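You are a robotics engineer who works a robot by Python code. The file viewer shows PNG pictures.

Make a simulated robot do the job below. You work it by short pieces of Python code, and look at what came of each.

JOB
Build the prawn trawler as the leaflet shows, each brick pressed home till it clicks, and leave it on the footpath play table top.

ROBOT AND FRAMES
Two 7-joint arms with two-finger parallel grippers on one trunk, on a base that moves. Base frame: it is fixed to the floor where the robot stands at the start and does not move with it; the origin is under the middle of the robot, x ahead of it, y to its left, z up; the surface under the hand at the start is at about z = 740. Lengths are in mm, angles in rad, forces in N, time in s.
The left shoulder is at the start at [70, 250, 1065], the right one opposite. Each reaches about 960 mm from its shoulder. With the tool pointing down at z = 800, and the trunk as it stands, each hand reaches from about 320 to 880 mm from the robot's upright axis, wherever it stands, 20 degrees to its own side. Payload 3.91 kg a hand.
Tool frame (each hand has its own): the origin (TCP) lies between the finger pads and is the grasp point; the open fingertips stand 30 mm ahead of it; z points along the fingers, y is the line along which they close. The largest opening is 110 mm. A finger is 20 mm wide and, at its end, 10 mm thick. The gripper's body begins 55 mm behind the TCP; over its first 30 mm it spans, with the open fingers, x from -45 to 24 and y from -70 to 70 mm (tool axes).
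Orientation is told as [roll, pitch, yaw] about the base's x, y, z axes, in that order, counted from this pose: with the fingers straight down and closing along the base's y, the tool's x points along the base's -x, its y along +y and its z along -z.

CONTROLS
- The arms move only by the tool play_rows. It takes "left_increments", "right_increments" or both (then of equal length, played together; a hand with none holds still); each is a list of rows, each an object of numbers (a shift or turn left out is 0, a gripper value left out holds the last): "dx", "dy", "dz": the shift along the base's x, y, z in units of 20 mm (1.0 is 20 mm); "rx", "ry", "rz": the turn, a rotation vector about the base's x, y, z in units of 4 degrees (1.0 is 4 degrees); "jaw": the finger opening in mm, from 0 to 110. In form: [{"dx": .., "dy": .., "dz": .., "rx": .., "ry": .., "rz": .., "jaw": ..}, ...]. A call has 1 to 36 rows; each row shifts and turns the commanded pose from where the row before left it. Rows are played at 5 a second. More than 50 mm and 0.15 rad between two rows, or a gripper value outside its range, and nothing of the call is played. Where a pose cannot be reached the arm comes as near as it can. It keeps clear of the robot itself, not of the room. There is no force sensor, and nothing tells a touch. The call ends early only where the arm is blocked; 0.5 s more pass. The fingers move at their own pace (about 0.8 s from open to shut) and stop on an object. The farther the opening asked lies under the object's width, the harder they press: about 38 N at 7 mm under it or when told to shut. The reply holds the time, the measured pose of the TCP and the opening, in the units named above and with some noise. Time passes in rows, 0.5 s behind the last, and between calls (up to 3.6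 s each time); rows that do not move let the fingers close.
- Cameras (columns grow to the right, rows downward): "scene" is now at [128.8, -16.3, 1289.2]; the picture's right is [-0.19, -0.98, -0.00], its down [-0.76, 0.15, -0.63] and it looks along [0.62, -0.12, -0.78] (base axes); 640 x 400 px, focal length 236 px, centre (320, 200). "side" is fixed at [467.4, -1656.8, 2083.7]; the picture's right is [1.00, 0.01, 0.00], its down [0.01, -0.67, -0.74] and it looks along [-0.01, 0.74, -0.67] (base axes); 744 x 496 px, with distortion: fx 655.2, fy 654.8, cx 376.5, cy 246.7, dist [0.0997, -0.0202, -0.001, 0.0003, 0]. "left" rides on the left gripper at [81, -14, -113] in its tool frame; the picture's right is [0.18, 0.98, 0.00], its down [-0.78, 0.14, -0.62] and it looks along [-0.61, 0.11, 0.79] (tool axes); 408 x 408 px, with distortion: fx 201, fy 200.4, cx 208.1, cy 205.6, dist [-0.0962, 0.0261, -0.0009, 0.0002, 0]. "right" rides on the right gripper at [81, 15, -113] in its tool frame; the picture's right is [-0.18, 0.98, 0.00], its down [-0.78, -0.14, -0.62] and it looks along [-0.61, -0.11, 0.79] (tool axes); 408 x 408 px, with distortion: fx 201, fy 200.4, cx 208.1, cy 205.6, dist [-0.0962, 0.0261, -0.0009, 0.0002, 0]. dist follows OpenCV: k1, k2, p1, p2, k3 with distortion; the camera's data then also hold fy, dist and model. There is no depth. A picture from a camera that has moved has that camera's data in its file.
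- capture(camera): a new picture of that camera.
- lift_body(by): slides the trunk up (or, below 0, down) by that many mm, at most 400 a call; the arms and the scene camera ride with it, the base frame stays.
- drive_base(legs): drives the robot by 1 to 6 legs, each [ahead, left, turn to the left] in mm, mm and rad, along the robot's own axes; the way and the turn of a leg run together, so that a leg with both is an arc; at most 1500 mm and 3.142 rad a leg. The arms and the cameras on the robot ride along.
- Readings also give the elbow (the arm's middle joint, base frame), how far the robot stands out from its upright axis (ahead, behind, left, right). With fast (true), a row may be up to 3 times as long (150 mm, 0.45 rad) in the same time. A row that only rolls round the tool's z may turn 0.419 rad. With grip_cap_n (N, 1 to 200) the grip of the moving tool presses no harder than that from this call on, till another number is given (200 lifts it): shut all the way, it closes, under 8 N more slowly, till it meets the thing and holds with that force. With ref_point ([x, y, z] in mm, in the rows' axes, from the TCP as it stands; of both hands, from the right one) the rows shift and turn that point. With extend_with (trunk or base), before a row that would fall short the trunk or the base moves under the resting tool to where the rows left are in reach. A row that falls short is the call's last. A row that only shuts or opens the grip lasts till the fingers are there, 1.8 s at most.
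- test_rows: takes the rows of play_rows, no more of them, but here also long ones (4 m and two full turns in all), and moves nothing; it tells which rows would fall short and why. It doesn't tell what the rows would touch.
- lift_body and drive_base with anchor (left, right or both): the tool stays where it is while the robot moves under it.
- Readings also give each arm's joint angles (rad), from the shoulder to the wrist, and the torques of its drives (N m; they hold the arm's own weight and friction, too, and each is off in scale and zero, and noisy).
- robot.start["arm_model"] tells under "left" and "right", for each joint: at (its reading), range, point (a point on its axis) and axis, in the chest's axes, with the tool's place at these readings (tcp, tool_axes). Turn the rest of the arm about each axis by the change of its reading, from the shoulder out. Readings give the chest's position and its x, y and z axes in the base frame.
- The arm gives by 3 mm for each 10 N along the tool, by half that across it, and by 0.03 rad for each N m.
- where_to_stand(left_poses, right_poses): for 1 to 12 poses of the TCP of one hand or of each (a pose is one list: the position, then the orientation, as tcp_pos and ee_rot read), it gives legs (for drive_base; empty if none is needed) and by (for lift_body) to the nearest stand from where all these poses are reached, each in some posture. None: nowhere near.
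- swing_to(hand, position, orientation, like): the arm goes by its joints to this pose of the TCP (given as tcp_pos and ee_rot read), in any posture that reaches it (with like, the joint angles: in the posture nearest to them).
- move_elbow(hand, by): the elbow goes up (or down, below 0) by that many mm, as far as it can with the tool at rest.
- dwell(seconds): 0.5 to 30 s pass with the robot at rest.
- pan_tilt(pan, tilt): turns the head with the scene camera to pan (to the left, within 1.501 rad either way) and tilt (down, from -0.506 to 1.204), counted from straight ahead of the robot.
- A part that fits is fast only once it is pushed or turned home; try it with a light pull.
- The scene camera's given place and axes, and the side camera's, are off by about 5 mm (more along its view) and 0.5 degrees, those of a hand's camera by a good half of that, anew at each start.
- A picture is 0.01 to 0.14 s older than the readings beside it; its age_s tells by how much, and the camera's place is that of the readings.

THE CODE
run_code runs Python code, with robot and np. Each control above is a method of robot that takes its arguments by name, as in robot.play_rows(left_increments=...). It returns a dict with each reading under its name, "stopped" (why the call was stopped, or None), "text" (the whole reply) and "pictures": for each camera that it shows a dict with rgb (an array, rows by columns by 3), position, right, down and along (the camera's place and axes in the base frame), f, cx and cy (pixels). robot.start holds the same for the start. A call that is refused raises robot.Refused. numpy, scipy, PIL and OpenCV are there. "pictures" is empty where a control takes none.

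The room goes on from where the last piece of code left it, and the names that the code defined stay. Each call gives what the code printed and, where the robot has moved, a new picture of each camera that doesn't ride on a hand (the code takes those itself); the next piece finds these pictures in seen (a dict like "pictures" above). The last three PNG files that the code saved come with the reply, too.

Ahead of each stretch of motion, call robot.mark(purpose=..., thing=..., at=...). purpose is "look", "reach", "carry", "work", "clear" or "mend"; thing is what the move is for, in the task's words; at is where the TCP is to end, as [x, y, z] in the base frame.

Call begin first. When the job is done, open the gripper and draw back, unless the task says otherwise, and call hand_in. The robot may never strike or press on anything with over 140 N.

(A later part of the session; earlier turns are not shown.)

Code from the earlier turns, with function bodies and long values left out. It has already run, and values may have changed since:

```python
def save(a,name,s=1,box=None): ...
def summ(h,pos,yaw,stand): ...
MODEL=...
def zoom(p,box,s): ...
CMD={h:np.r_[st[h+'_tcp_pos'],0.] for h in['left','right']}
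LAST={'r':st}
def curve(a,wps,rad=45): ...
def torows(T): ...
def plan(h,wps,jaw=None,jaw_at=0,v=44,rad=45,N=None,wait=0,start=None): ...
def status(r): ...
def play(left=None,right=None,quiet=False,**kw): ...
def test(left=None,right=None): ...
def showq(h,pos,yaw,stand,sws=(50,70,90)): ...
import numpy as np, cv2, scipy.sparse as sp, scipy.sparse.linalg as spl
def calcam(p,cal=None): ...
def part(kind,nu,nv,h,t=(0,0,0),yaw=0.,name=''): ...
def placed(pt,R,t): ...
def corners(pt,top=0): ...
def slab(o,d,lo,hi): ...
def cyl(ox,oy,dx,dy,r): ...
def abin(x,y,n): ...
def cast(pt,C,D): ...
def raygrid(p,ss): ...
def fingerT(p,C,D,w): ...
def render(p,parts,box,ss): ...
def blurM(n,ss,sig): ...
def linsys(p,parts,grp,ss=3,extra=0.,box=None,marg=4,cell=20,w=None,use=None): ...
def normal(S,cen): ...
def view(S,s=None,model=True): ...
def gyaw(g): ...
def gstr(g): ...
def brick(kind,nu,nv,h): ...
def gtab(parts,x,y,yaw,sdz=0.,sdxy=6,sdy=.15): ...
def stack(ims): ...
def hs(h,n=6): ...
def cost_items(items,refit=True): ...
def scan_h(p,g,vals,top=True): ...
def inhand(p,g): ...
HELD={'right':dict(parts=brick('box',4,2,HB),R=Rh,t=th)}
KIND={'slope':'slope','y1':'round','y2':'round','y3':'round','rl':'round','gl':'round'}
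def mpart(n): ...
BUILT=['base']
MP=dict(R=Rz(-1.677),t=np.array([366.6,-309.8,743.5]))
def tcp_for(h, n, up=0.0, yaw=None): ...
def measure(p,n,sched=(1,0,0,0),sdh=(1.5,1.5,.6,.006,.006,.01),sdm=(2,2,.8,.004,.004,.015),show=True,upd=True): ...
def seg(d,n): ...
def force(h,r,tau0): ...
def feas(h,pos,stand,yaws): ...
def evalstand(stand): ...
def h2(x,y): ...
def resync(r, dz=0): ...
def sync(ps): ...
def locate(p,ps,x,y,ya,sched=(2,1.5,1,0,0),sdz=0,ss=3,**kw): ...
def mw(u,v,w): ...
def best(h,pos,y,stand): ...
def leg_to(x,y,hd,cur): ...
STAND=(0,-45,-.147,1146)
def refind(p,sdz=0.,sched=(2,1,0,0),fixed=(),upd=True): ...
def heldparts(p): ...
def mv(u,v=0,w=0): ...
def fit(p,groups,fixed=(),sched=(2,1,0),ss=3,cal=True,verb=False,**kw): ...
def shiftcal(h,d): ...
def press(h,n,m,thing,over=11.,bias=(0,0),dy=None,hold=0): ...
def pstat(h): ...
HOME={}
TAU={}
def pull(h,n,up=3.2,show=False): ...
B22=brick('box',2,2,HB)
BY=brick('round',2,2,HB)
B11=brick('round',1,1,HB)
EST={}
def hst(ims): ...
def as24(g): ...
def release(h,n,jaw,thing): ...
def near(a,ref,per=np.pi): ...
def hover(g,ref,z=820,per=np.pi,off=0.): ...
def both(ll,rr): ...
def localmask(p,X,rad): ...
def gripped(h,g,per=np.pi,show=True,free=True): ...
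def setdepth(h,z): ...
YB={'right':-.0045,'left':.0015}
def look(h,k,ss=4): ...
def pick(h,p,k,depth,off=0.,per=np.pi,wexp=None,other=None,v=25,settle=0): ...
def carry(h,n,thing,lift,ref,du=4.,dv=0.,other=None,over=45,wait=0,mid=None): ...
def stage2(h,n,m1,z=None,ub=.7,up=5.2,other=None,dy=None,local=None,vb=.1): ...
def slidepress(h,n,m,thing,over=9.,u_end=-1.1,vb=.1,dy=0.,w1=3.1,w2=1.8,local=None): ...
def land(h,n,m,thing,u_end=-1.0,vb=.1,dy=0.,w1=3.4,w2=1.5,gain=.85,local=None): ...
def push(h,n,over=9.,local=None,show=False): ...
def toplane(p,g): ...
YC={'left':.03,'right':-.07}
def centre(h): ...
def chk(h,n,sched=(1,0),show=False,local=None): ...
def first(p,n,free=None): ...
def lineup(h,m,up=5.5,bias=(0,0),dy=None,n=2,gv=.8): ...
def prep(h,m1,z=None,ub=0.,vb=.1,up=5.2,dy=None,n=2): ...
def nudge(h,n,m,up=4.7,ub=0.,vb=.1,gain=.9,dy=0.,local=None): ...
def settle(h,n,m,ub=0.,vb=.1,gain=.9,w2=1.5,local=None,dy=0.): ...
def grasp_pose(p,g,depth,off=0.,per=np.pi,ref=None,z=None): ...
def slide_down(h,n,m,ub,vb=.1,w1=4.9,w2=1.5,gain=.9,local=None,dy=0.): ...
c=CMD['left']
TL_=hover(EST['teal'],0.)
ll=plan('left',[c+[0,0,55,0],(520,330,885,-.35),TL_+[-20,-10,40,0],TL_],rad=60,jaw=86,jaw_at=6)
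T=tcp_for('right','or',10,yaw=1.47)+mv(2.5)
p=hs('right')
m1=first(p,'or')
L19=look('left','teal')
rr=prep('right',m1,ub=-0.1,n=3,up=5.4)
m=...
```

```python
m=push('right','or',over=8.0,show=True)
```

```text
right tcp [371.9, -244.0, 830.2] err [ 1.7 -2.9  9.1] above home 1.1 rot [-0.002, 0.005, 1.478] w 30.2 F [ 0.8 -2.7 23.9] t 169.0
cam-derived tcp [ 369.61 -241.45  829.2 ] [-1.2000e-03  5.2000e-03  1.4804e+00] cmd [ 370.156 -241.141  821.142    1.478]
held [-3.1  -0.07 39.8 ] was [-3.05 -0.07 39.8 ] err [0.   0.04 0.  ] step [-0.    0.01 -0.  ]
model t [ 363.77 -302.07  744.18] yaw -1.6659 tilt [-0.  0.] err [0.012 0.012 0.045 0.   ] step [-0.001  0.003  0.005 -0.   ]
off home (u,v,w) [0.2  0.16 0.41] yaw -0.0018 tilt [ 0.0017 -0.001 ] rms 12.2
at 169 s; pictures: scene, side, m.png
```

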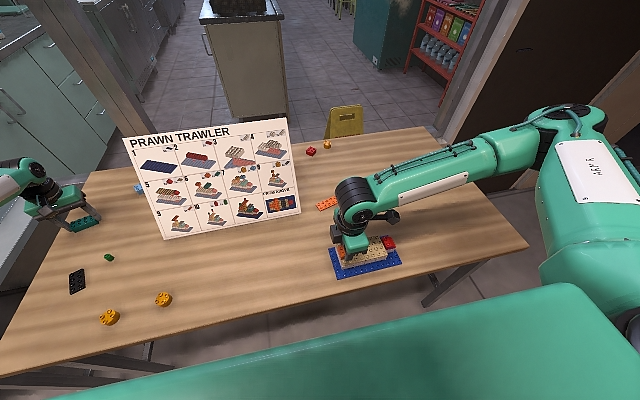

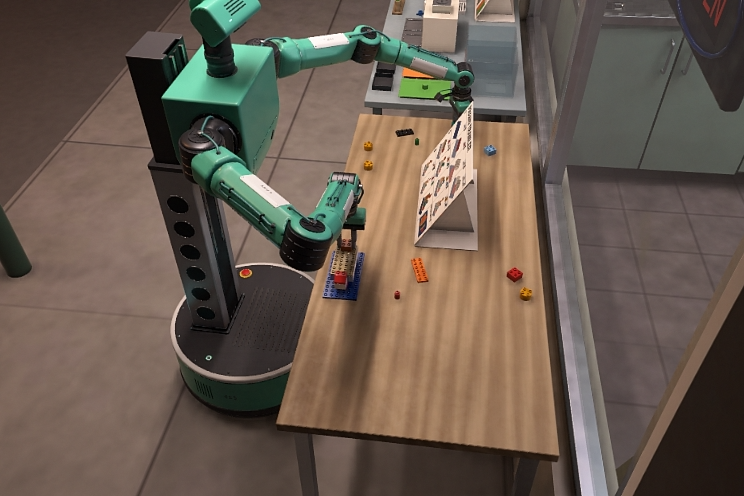

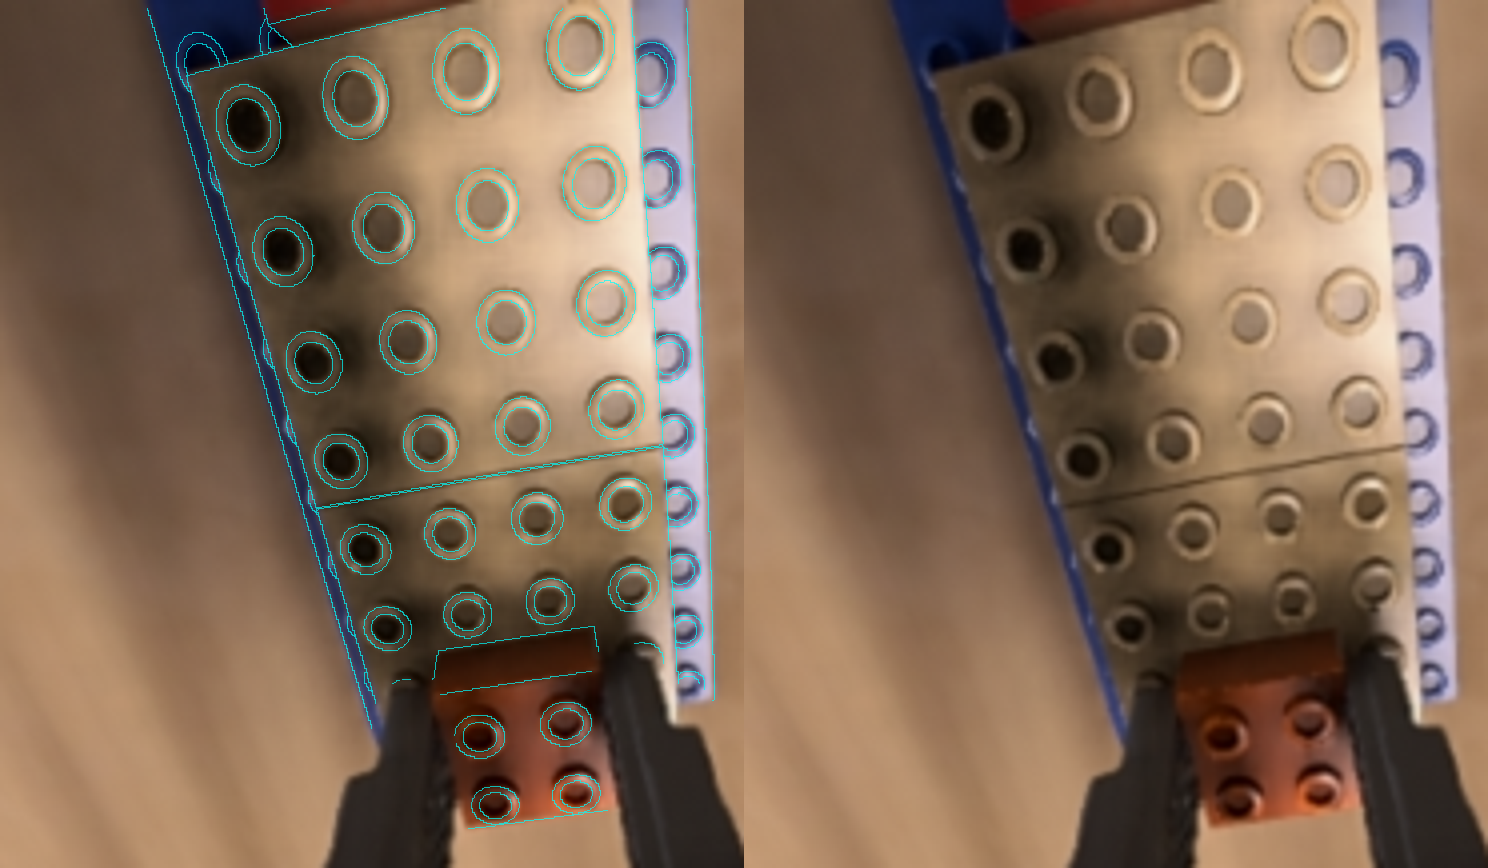

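```python
setdepth('right',40.3);HOME['right']+=.5
m=pull('right','or',up=2.6)
assert m['rel'][2]<0.8
S2_=(168,-70,-.147,1146)
print('lb',summ('left',(856,328,777),-1.105,S2_));print('yF',summ('right',(873,-382,777),1.05,S2_))
```

```text
right tcp [369.5, -243.7, 830.5] err [-0.7 -2.6 -1.7] above home 0.9 rot [-0.001, 0.005, 1.479] w 30.2 F [ 1.4  1.  -2. ] t 169.9
cam-derived tcp [ 370.93 -241.97  830.91] [-5.0000e-04  4.9000e-03  1.4818e+00] cmd [ 370.156 -241.141  832.242    1.478]
held [-3.41e+00  1.00e-02  4.03e+01] was [-3.38 -0.12 40.3 ] err [0.06 0.04 0.  ] step [ 0.01  0.01 -0.  ]
model t [ 365.24 -302.65  745.55] yaw -1.6639 tilt [0.0002 0.0037] err [0.019 0.027 0.047 0.   ] step [-0.     0.002 -0.001 -0.   ]
off home (u,v,w) [0.01 0.03 0.48] yaw -0.0028 tilt [ 0.0058 -0.0001] rms 12.3
lb 50:130/197/0.1 60:132/203/0.3 70:134/207/0.6 80:135/208/0.8 90:135/207/0.7 100:135/204/0.5 110:133/199/0.4 120:130/191/0.3
yF 40:227/136/0.1 50:231/141/0.2 60:234/146/0.4 70:236/149/0.6 80:237/150/0.7 90:237/150/0.7 100:237/147/0.6 110:236/144/0.5 120:233/138/0.4
at 170 s; pictures: scene, side
```

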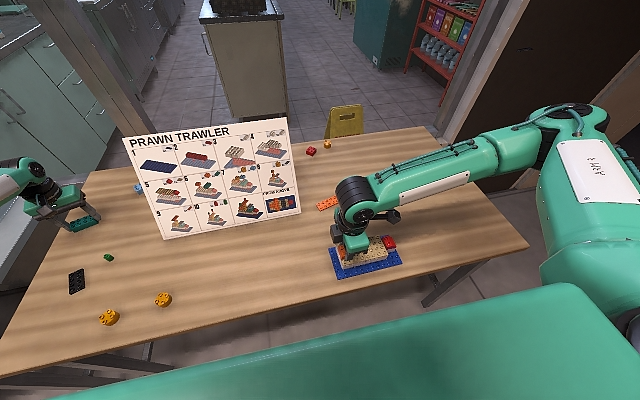

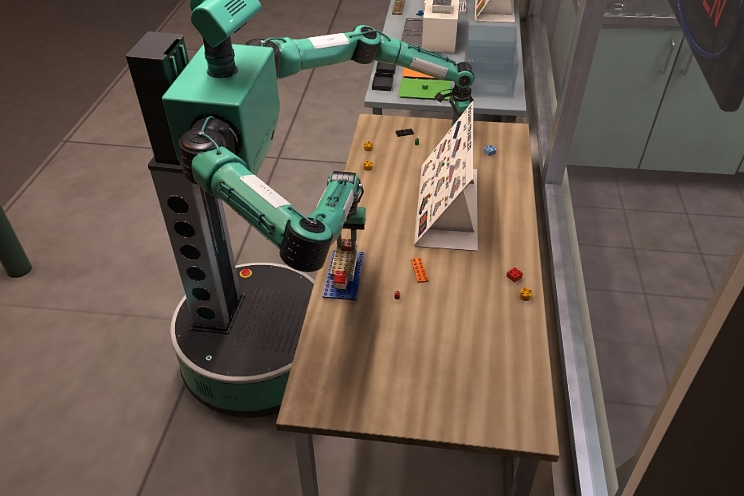

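```python
release('right','or',58,'orange 2x2 brick')
c=CMD['right'];rr=plan('right',[c+[0,0,50,0],(640,-345,875,1.1),(705,-357,845,1.048)],rad=40)
m1=carry('left','teal','teal 2x4 brick',885,-1.66,du=2.5,over=45,other=rr,mid=[(520,330,885,-.45)])
```

```text
hover [ 363.32479682 -321.79495789  835.14119746   -1.66996938]
every row is in reach 28 12
left tcp [363.3, -319.8, 837.8] err [-0.   2.   2.7] rot [0.007, -0.002, -1.674] w 62.5 q [ 1.44 -0.22 -1.79  1.53  1.44 -1.38  0.25] elb [ 466.   31. 1099.]
right tcp [705.9, -358.5, 843.6] err [ 0.9 -1.5 -1.4] rot [0.0, 0.006, 1.048] w 58.5 q [ 1.5   0.43 -1.78  1.05  1.62 -1.33 -0.57] elb [ 375. -502. 1119.]
t 177.9 chest [-0.2, -46.0, 1156.7] base [-0.8, -42.9, -0.141] stopped None
cam-derived tcp [ 363.3  -318.99  837.94] [ 0.0046 -0.0033 -1.6726] cmd [ 363.325 -321.795  835.141   -1.67 ]
held [ 0.46  0.13 37.08] was [ 0.74  0.13 36.54] err [0.06 0.16 0.26] step [ 0.01 -0.01 -0.01]
model t [ 364.87 -303.05  745.11] yaw -1.6658 tilt [0. 0.] err [0.02  0.01  0.044 0.   ] step [-0.002  0.001  0.005 -0.   ]
off home (u,v,w) [-0.32  0.26 10.94] yaw -0.0008 tilt [ 0.0018 -0.0056] rms 12.0
depths: kin 37.10 pick 36.54 hover 37.08
at 178 s; pictures: scene, side, m.png
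```

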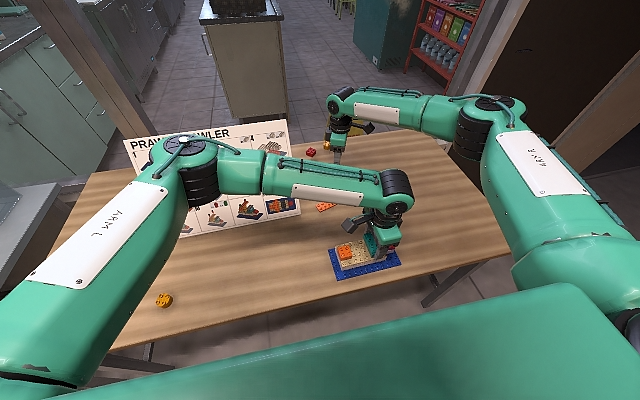

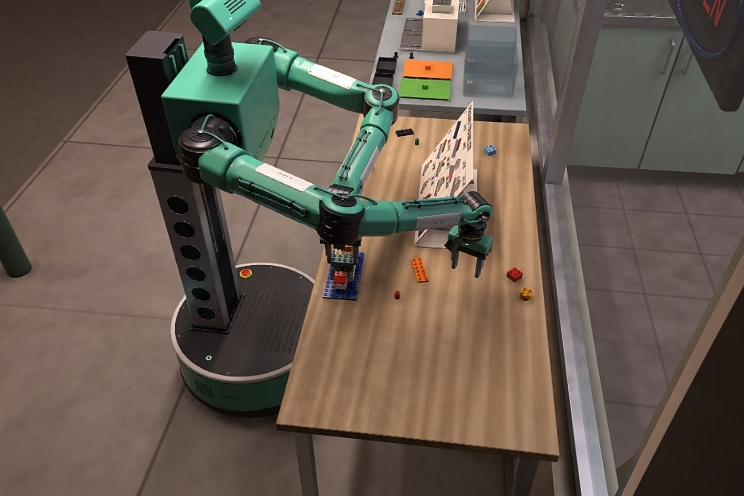

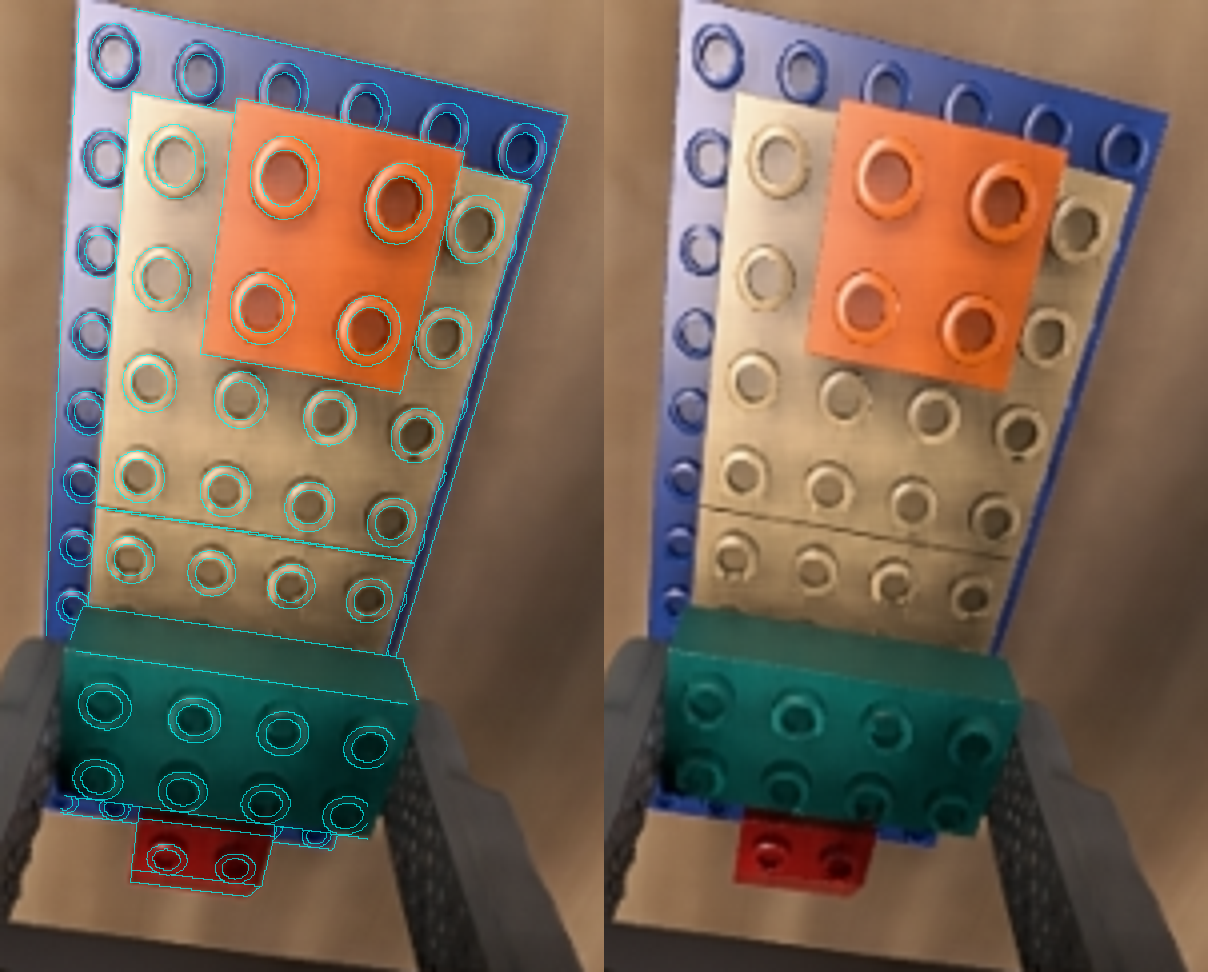

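```python
robot.mark(purpose='work',thing='teal 2x4 brick',at=[363,-319,826])
play(left=prep('left',m1,z=36.7,ub=-.2,up=5.6,n=2),quiet=True);TAU['left']=np.array(LAST['r']['left_joint torques'])
m=chk('left','teal',sched=(2,1,0))
if abs(m['rel'][0])<1.2 and abs(m['rel'][1])<1.2:
    m=slide_down('left','teal',m,ub=0,vb=.1,w1=4.6)
```

```text
cam-derived tcp [ 361.17 -319.81  830.73] [ 6.1000e-03 -5.0000e-04 -1.6754e+00] cmd [ 363.2   -322.145  829.419   -1.666]
held [ 0.64  0.07 36.7 ] was [ 0.7   0.09 36.7 ] err [0.06 0.04 0.  ] step [ 0.02 -0.01  0.  ]
model t [ 363.56 -302.6   745.25] yaw -1.6687 tilt [ 0. -0.] err [0.019 0.01  0.039 0.   ] step [-0.013  0.001  0.009 -0.   ]
off home (u,v,w) [ 0.74 -0.4   3.98] yaw -0.0009 tilt [ 0.0046 -0.007 ] rms 12.1
left tcp [363.2, -319.8, 829.6] err [-0.5  1.6  2.7] above home 4.2 rot [0.003, -0.004, -1.673] w 62.5 F [ 0.2 -0.2  3.9] t 179.8
cam-derived tcp [ 363.11 -318.2   830.17] [ 0.0033 -0.0052 -1.6741] cmd [ 363.715 -321.449  826.937   -1.666]
held [ 0.67  0.08 36.7 ] was [ 0.7   0.09 36.7 ] err [0.06 0.04 0.  ] step [ 0.01 -0.    0.  ]
model t [ 364.46 -302.83  744.98] yaw -1.6673 tilt [ 0. -0.] err [0.019 0.01  0.039 0.   ] step [-0.008  0.001  0.015 -0.   ]
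off home (u,v,w) [-1.06  0.35  3.69] yaw 0.0001 tilt [-0.     -0.0043] rms 12.2
at 180 s; pictures: scene, side
```

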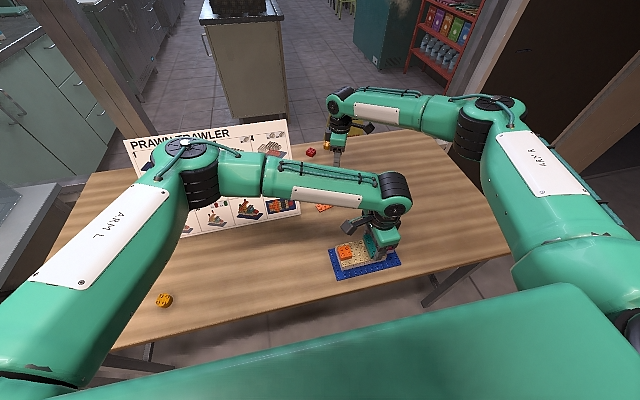

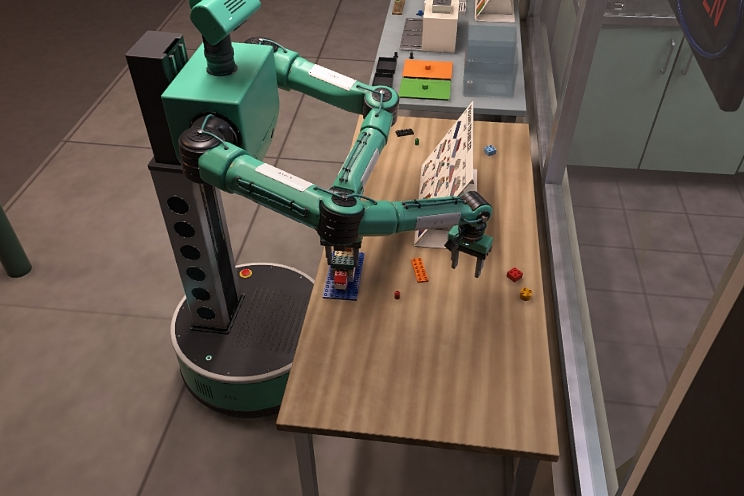

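```python
robot.mark(purpose='mend',thing='teal 2x4 brick',at=[363,-319,826])
play(left=seg(mv(1.3,-.25,0.6),1)+seg(mv(0,0,1.4),2),quiet=True);pstat('left')
m=chk('left','teal',sched=(2,1,0))
```

```text
left tcp [364.1, -320.4, 829.6] err [0.8 2.3 0.7] above home 4.2 rot [0.001, -0.004, -1.673] w 62.5 F [ 0.6  0.2 -0.1] t 180.8
cam-derived tcp [ 362.82 -321.1   829.08] [ 0.0034 -0.0053 -1.673 ] cmd [ 363.341 -322.719  828.937   -1.666]
held [ 0.66  0.05 36.7 ] was [ 0.7   0.09 36.7 ] err [0.06 0.04 0.  ] step [0. 0. 0.]
model t [ 364.55 -304.24  744.31] yaw -1.6678 tilt [ 0. -0.] err [0.019 0.009 0.038 0.   ] step [-0.006  0.001  0.014 -0.   ]
off home (u,v,w) [0.49 0.09 3.27] yaw 0.0004 tilt [-0.0001 -0.0044] rms 12.6
at 181 s; pictures: scene, side
```

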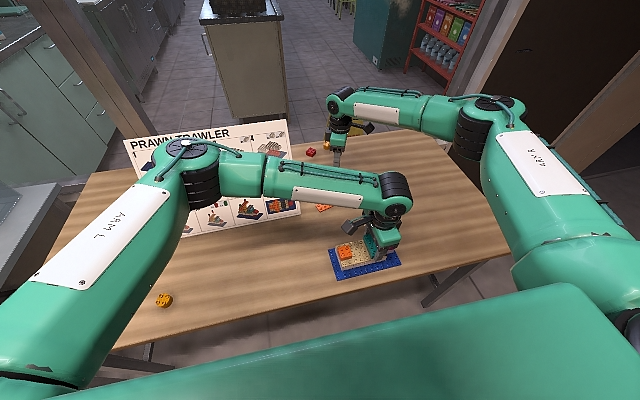

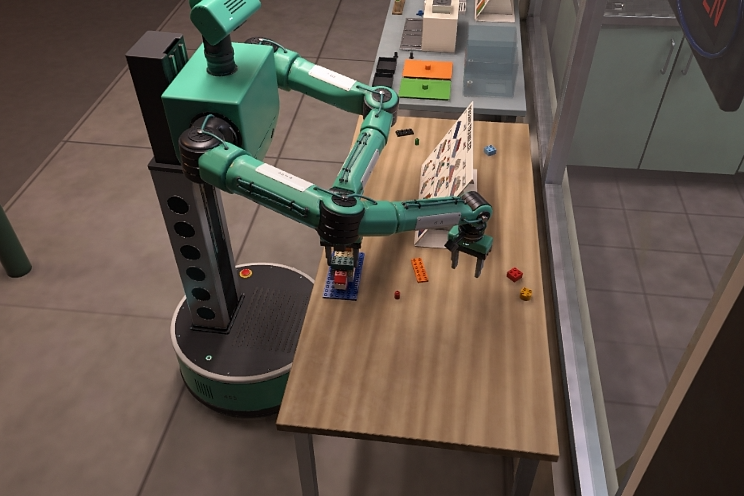

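```python
robot.mark(purpose='work',thing='teal 2x4 brick',at=[363,-320,826])
play(left=seg([0,0,-3,0],2)+seg([0,0,HOME['left']-12.5-CMD['left'][2]+3,0],3),quiet=True);pstat('left')
m=chk('left','teal',sched=(2,1,0),show=True)
```

```text
left tcp [363.0, -320.4, 824.6] err [-0.3  2.3 11.7] above home -0.8 rot [0.002, -0.007, -1.672] w 62.5 F [-0.4  4.8 29.5] t 182.0
cam-derived tcp [ 362.93 -319.99  824.08] [ 0.0031 -0.0053 -1.6724] cmd [ 363.341 -322.719  812.937   -1.666]
held [ 0.91  0.13 36.7 ] was [ 0.7   0.09 36.7 ] err [0.07 0.05 0.  ] step [0. 0. 0.]
model t [ 364.71 -302.94  743.44] yaw -1.6699 tilt [ 0. -0.] err [0.018 0.009 0.036 0.   ] step [-0.003  0.001  0.004 -0.   ]
off home (u,v,w) [ 0.42  0.16 -0.86] yaw 0.0048 tilt [-0.0001 -0.0041] rms 12.3
at 182 s; pictures: scene, side, m.png
```

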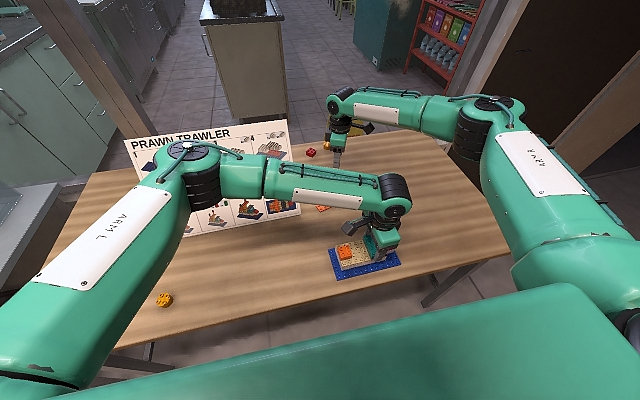

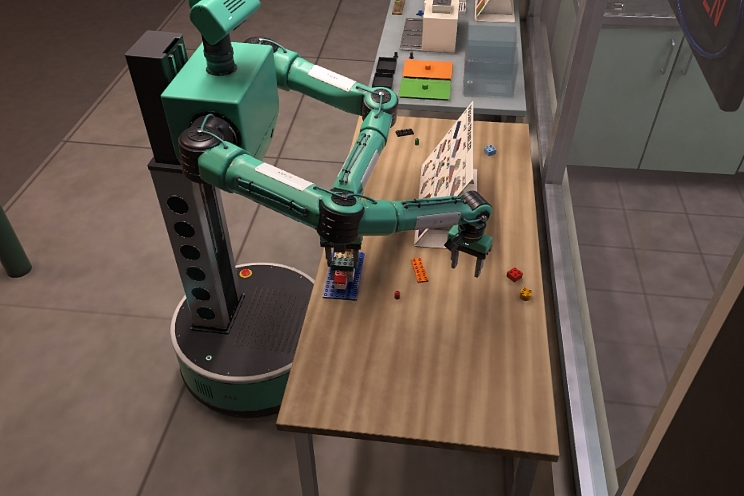

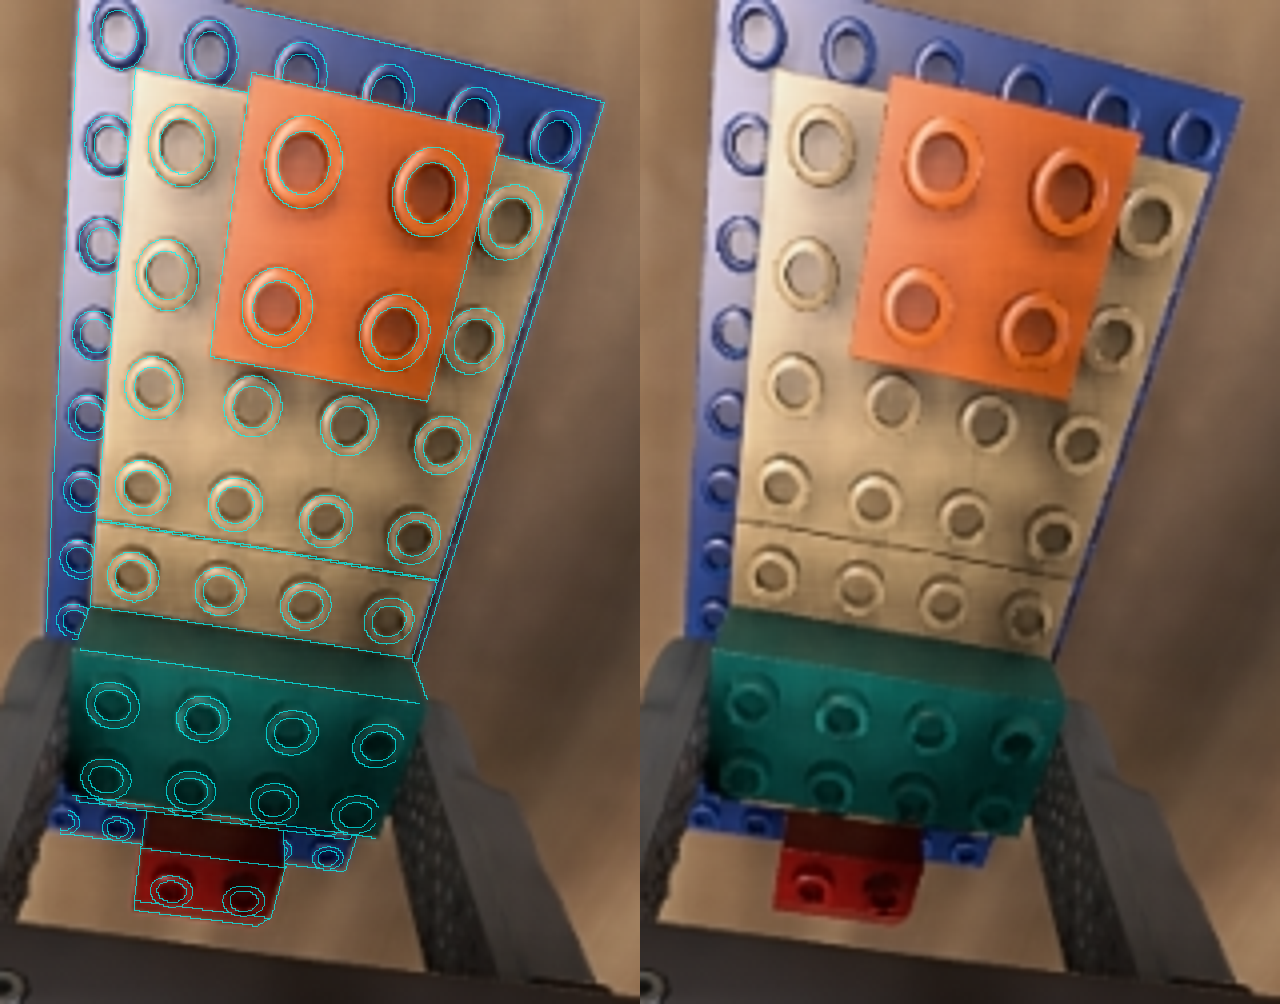

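```python
import inspect
print(MODEL);print(KIND)
for k,g in EST.items(): print(k,g['t'].round(1),round(gyaw(g),3),[(q.get('kind'),q['nu'],q['nv'],q['h']) for q in g['parts']])
print(CMD,HOME,BUILT,MP,YC,YB,STAND)
print({h:{k:v for k,v in H.items() if k!='parts'} for h,H in HELD.items()})
print(BY,B11,B22)
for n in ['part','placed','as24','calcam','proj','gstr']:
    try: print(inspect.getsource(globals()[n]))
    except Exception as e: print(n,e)
```

```text
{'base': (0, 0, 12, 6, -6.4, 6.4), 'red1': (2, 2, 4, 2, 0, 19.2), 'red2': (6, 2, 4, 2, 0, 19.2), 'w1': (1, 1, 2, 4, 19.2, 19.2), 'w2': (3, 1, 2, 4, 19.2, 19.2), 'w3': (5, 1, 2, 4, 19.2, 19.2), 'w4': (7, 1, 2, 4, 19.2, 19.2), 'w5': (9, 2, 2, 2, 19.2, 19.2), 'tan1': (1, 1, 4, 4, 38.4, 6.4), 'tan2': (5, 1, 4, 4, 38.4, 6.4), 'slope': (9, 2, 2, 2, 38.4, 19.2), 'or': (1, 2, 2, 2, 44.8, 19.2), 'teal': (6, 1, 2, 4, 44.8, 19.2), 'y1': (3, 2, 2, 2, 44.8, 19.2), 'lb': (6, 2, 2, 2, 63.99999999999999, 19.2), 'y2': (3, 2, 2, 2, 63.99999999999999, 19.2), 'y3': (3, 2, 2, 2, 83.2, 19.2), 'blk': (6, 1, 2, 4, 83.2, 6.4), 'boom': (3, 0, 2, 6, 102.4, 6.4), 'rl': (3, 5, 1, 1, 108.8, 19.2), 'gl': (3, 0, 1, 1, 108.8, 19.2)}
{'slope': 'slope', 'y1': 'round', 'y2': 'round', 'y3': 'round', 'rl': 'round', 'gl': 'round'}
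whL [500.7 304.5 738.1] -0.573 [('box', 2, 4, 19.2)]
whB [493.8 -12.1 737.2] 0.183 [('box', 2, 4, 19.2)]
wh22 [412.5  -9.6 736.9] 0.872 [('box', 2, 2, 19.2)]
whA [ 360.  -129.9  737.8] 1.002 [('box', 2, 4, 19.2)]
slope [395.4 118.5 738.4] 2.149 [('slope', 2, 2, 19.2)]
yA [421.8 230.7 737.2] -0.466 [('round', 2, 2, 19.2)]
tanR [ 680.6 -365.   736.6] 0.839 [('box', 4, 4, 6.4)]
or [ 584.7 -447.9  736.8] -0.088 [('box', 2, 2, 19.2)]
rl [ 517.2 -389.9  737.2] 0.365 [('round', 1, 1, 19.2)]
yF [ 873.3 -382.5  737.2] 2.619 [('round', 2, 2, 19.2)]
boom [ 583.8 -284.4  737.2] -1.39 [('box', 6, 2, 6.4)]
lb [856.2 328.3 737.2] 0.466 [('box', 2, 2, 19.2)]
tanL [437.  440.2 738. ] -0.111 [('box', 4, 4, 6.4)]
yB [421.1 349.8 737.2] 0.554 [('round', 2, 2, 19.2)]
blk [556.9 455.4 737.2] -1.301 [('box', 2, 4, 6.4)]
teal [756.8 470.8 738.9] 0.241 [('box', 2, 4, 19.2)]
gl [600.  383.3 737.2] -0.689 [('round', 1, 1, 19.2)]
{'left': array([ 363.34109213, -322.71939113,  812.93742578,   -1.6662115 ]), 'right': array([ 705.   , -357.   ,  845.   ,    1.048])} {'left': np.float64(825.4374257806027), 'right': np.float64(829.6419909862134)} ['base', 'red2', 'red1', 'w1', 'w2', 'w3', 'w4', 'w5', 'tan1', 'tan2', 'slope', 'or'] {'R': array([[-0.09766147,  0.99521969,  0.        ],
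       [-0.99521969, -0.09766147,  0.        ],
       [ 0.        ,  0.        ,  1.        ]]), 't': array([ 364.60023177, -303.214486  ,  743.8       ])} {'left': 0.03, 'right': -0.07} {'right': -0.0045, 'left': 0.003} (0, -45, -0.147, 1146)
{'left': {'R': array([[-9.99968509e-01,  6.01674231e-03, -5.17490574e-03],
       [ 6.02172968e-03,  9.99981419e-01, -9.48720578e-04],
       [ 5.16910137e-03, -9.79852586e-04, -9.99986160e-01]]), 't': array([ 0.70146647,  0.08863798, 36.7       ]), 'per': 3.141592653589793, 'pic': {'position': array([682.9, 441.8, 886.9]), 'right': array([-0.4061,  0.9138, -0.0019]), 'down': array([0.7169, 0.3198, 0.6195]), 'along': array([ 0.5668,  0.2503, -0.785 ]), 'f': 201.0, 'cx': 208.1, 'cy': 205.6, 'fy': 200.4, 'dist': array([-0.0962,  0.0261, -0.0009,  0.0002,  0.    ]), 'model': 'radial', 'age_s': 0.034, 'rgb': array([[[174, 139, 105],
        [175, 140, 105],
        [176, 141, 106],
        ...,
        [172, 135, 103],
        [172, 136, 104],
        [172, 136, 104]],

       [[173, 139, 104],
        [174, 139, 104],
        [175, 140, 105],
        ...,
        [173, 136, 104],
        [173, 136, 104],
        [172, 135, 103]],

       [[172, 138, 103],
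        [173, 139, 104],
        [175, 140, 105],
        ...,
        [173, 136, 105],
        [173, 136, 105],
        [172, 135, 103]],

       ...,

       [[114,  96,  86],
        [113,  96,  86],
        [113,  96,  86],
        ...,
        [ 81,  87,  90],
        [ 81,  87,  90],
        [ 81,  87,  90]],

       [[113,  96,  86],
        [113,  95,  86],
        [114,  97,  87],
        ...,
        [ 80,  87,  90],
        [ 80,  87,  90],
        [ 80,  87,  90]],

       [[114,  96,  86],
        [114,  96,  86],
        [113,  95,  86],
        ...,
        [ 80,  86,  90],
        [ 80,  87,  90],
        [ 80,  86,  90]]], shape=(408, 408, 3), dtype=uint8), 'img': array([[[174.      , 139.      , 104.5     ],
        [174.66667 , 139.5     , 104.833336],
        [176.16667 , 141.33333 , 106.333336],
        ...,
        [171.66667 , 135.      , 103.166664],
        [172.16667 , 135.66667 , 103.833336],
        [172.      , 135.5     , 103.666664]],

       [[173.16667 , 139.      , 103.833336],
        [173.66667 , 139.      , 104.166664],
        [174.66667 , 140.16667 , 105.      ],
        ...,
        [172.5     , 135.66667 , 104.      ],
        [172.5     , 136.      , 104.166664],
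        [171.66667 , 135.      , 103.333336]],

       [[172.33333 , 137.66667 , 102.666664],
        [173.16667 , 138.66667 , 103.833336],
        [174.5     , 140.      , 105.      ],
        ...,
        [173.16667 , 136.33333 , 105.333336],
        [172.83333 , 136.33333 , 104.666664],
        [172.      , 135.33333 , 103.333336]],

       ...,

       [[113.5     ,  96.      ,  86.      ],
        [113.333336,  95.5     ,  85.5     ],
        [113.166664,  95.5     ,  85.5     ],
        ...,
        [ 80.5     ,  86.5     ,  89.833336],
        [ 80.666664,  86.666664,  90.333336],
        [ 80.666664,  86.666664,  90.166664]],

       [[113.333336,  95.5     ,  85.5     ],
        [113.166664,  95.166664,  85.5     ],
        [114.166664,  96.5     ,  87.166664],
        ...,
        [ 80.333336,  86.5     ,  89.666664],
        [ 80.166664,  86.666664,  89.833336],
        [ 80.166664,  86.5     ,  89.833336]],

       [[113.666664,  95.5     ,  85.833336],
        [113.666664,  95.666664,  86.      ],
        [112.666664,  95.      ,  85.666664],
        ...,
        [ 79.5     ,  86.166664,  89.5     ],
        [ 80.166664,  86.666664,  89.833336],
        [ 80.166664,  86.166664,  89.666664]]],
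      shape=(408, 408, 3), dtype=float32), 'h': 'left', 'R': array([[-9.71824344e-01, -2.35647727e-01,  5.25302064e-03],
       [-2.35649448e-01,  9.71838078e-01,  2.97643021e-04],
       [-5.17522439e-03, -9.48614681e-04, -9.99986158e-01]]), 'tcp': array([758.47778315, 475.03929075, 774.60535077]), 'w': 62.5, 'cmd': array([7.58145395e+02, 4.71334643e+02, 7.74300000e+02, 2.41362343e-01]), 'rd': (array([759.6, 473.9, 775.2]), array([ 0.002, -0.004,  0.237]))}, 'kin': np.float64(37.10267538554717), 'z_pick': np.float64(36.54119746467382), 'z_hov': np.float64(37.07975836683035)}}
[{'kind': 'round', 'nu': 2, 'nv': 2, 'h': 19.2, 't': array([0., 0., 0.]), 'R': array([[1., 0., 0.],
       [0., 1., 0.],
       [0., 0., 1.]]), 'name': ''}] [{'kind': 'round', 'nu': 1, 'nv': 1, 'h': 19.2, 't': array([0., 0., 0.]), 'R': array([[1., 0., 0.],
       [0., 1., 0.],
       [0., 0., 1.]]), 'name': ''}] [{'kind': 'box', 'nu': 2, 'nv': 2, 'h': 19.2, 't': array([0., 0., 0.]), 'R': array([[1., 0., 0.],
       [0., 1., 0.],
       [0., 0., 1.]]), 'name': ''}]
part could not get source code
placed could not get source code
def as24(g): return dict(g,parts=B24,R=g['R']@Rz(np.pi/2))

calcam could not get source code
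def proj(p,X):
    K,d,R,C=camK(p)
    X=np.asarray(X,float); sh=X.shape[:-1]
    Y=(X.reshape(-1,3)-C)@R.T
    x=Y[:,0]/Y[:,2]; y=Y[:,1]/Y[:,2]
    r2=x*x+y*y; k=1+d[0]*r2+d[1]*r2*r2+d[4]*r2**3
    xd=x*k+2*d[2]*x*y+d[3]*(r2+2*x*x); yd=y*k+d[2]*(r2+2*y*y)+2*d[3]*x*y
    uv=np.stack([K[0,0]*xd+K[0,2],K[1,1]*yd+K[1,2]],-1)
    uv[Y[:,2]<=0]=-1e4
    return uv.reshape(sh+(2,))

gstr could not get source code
at 182 s; pictures: none, as the robot has not moved
```

```python
robot.mark(purpose='work',thing='teal 2x4 brick',at=[float(x) for x in np.r_[CMD['left'][:2],HOME['left']+3]])
setdepth('left',36.0)
m=pull('left','teal',up=3,show=True)
```

```text
left tcp [363.8, -320.5, 828.2] err [ 0.5  2.2 -0.2] above home 2.8 rot [0.002, -0.005, -1.672] w 62.5 F [ 1.   1.2 -1.2] t 183.0
cam-derived tcp [ 361.73 -319.19  829.25] [ 1.5000e-03 -5.3000e-03 -1.6737e+00] cmd [ 363.341 -322.719  828.437   -1.666]
held [1.12e+00 3.00e-02 3.60e+01] was [1.15e+00 1.00e-02 3.60e+01] err [0.06 0.04 0.  ] step [ 0.    0.01 -0.  ]
model t [ 363.39 -302.03  748.46] yaw -1.6713 tilt [ 0.0024 -0.0025] err [0.024 0.017 0.04  0.   ] step [-0.001  0.001  0.008  0.   ]
off home (u,v,w) [0.21 0.05 0.02] yaw 0.0047 tilt [-0.0024 -0.005 ] rms 12.5
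at 183 s; pictures: scene, side, m.png
```

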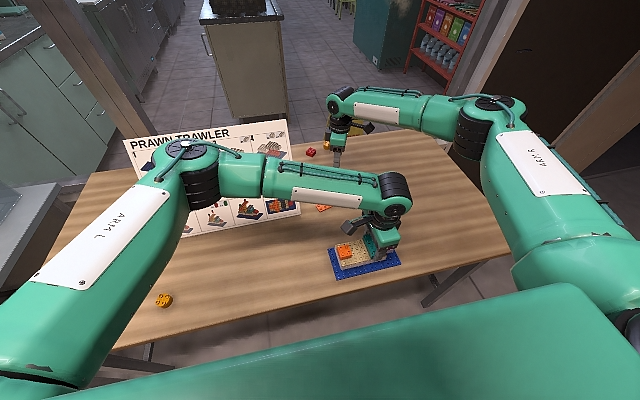

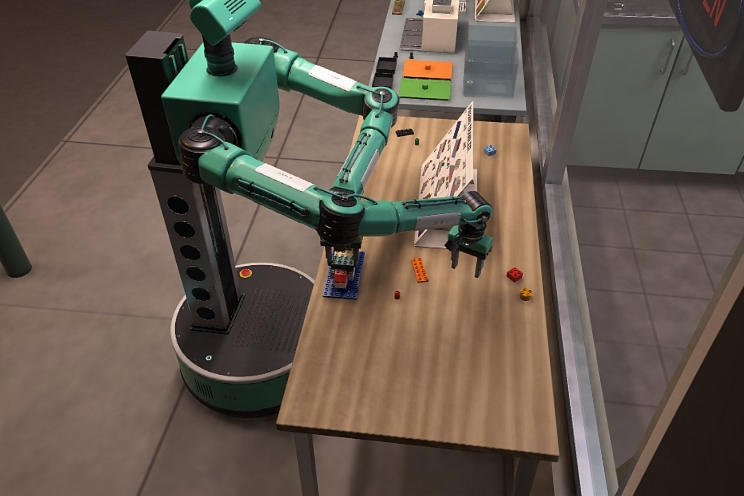

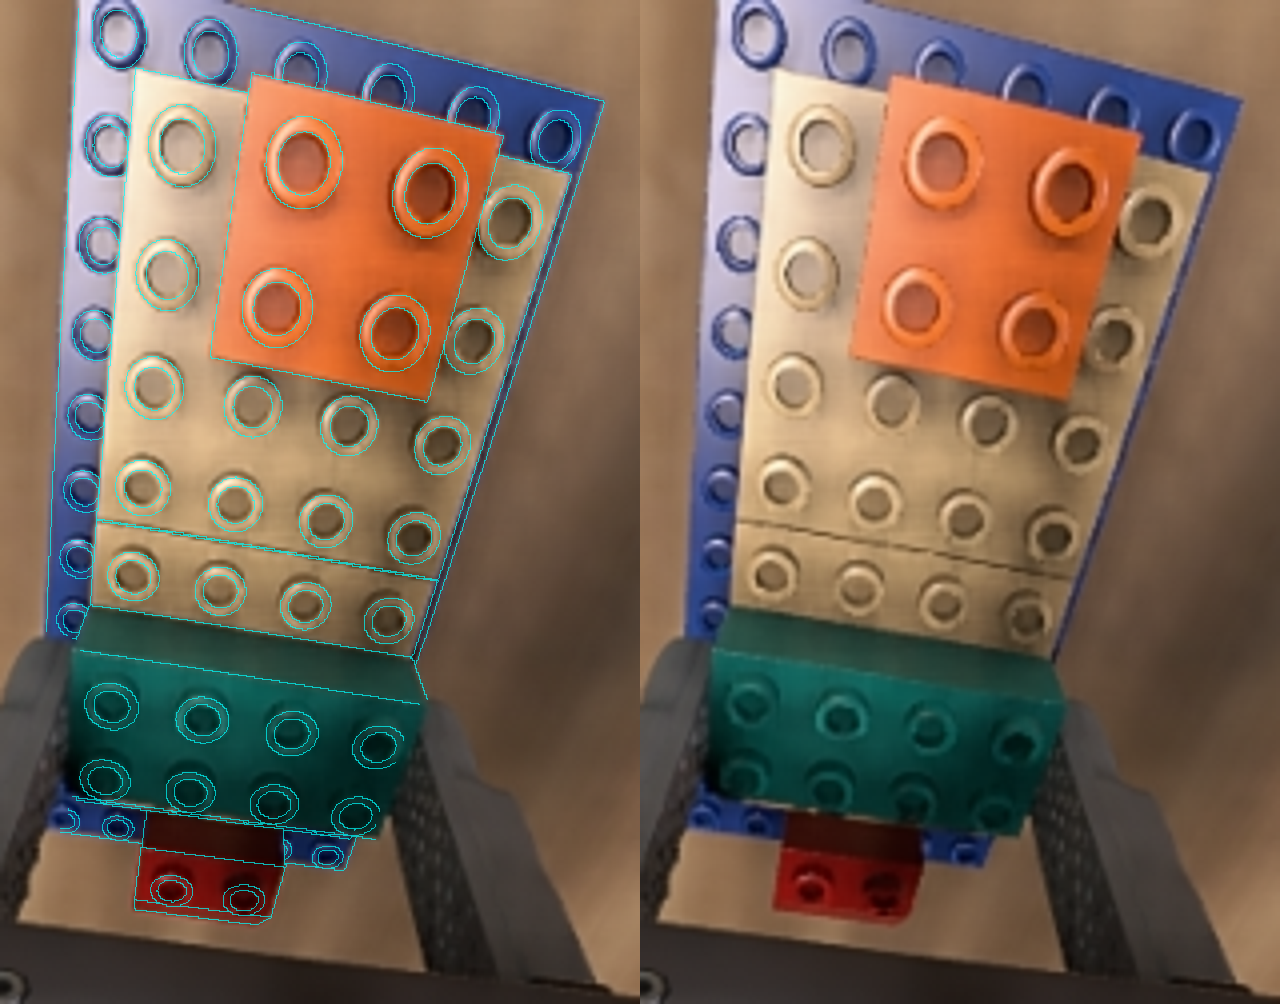

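```python
release('left','teal',80,'teal 2x4 brick')
c=CMD['left']
ll=plan('left',[np.r_[c[:2],885,c[3]],(500,300,885,-1.2),(688,353,860,-1.105)],jaw=58,jaw_at=5,rad=45)
print(test(left=ll),len(ll))
pts=curve(c,[np.r_[c[:2],885,c[3]],(500,300,885,-1.2),(688,353,860,-1.105)],45)
print(np.array(pts)[::max(1,len(pts)//15)].round(1))
print(LAST['r']['text'])
```

```text
every row is in reach 23
[[ 363.3 -322.7  825.1   -1.7]
 [ 363.3 -322.7  829.9   -1.7]
 [ 363.3 -322.7  834.6   -1.7]
 [ 363.3 -322.7  839.3   -1.7]
 [ 363.4 -322.5  848.5   -1.7]
 [ 364.9 -315.7  869.9   -1.7]
 [ 368.5 -299.1  882.    -1.6]
 [ 379.2 -250.6  885.    -1.6]
 [ 410.1 -109.9  885.    -1.5]
 [ 440.9   30.9  885.    -1.4]
 [ 471.8  171.6  885.    -1.3]
 [ 493.5  267.2  884.9   -1.2]
 [ 506.6  290.1  883.8   -1.2]
 [ 527.1  306.   881.3   -1.2]
 [ 558.2  316.4  877.3   -1.2]
 [ 596.4  327.2  872.2   -1.2]
 [ 634.6  337.9  867.1   -1.1]
 [ 672.7  348.7  862.    -1.1]]
clock: 184.0
left_tcp_pos: [363.5, -321.4, 826.5]
left_ee_rot: [0.002, -0.005, -1.672]
left_width: 79.6
left_joint angles: [1.419, -0.223, -1.796, 1.513, 1.426, -1.368, 0.243]
left_joint torques: [20.99, -1.83, 10.41, 1.85, -0.04, -0.23, -0.04]
left_elbow: [464.5, 27.4, 1091.2]
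right_tcp_pos: [705.7, -359.2, 844.2]
right_ee_rot: [0.0, 0.006, 1.048]
right_width: 58.5
right_joint angles: [1.496, 0.426, -1.778, 1.051, 1.625, -1.333, -0.567]
right_joint torques: [30.08, -0.47, 8.17, -0.36, 0.09, -0.07, -0.18]
right_elbow: [376.7, -503.6, 1122.0]
left joints allow a turn about the tool's z of: [3.142, -2.793]
trunk travel left (down, up): [-589.0, 351.0]
robot x, y, heading: [-0.8, -42.9, -0.141]
stands out: [807.0, 290.0, 320.0, 478.0]
chest position: [-0.4, -46.3, 1154.6]
chest axes: [[0.989, -0.1478, -0.0022], [0.1478, 0.989, 0.0007], [0.0021, -0.001, 1.0]]
head pan, tilt: [-0.195, 0.89]
at 184 s; pictures: scene, side
```

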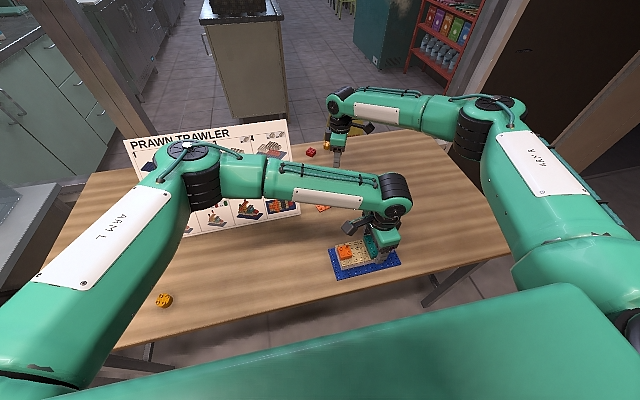

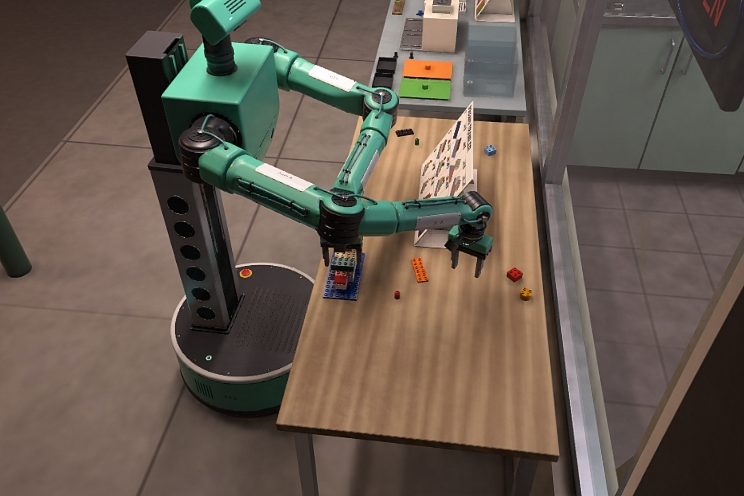

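```python
robot.mark(purpose='reach',thing='light blue 2x2 brick',at=[856.,328.,778.])
play(left=ll)
print(LAST['r']['stands out'])
```

```text
left tcp [687.2, 355.5, 859.8] err [-0.8  2.5 -0.2] rot [0.002, 0.0, -1.111] w 57.7 q [ 1.55  1.09 -1.79  1.42  1.59 -1.33 -0.63] elb [ 355.  504. 1137.]
right tcp [705.8, -357.5, 843.9] err [ 0.8 -0.5 -1.1] rot [-0.002, 0.006, 1.048] w 58.5 q [ 1.51  0.43 -1.79  1.06  1.64 -1.34 -0.56] elb [ 378. -502. 1119.]
t 189.7 chest [1.9, -45.2, 1148.1] base [-0.8, -42.9, -0.141] stopped None
[807.0, 290.0, 667.0, 478.0]
at 190 s; pictures: scene, side
```

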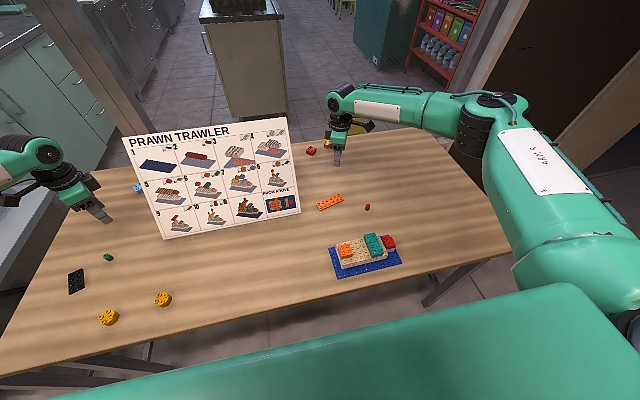

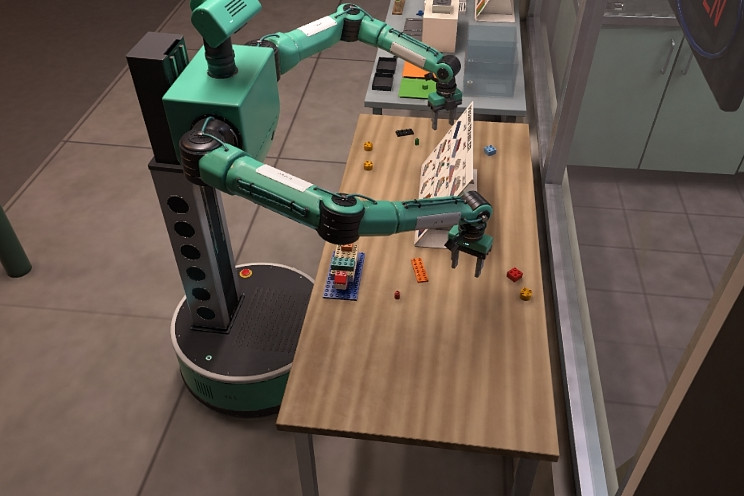

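```python
robot.mark(purpose='reach',thing='far yellow round brick and light blue 2x2 brick',at=[873.,-382.,845.])
r=robot.drive_base(legs=[[170,0,0]]);print(r['stopped']);resync(r)
pl,pr=hs('left'),hs('right');sync([pl,pr]);print(CMD)
save(np.hstack([pl['rgb'],pr['rgb']]),'a.png',2)
```

```text
None
left tcp [859.4, 329.6, 860.2] err [-0.4 14.   0.2] rot [-0.001, 0.002, -1.113] w 57.7 q [ 1.55  1.09 -1.79  1.42  1.6  -1.33 -0.63] elb [ 528.  479. 1139.]
right tcp [877.1, -384.3, 842.9] err [ 8.1 10.2 -2.1] rot [0.0, 0.009, 1.045] w 58.5 q [ 1.51  0.43 -1.79  1.06  1.64 -1.34 -0.57] elb [ 545. -534. 1120.]
t 191.7 chest [173.0, -70.8, 1147.7] base [166.7, -72.7, -0.152] stopped None
cam-derived tcp [859.78 329.25 858.84] [ 2.0000e-03  1.1000e-03 -1.1135e+00] cmd [859.813 315.599 860.     -1.116]
cam-derived tcp [ 875.86 -382.97  841.92] [2.0000e-04 8.4000e-03 1.0463e+00] cmd [ 869.002 -394.545  845.       1.037]
{'left': array([859.58942376, 329.42637081, 859.51938214,  -1.1132665 ]), 'right': array([ 876.47888597, -383.63675639,  842.41124145,    1.0456329 ])}
at 192 s; pictures: scene, side, a.png
```

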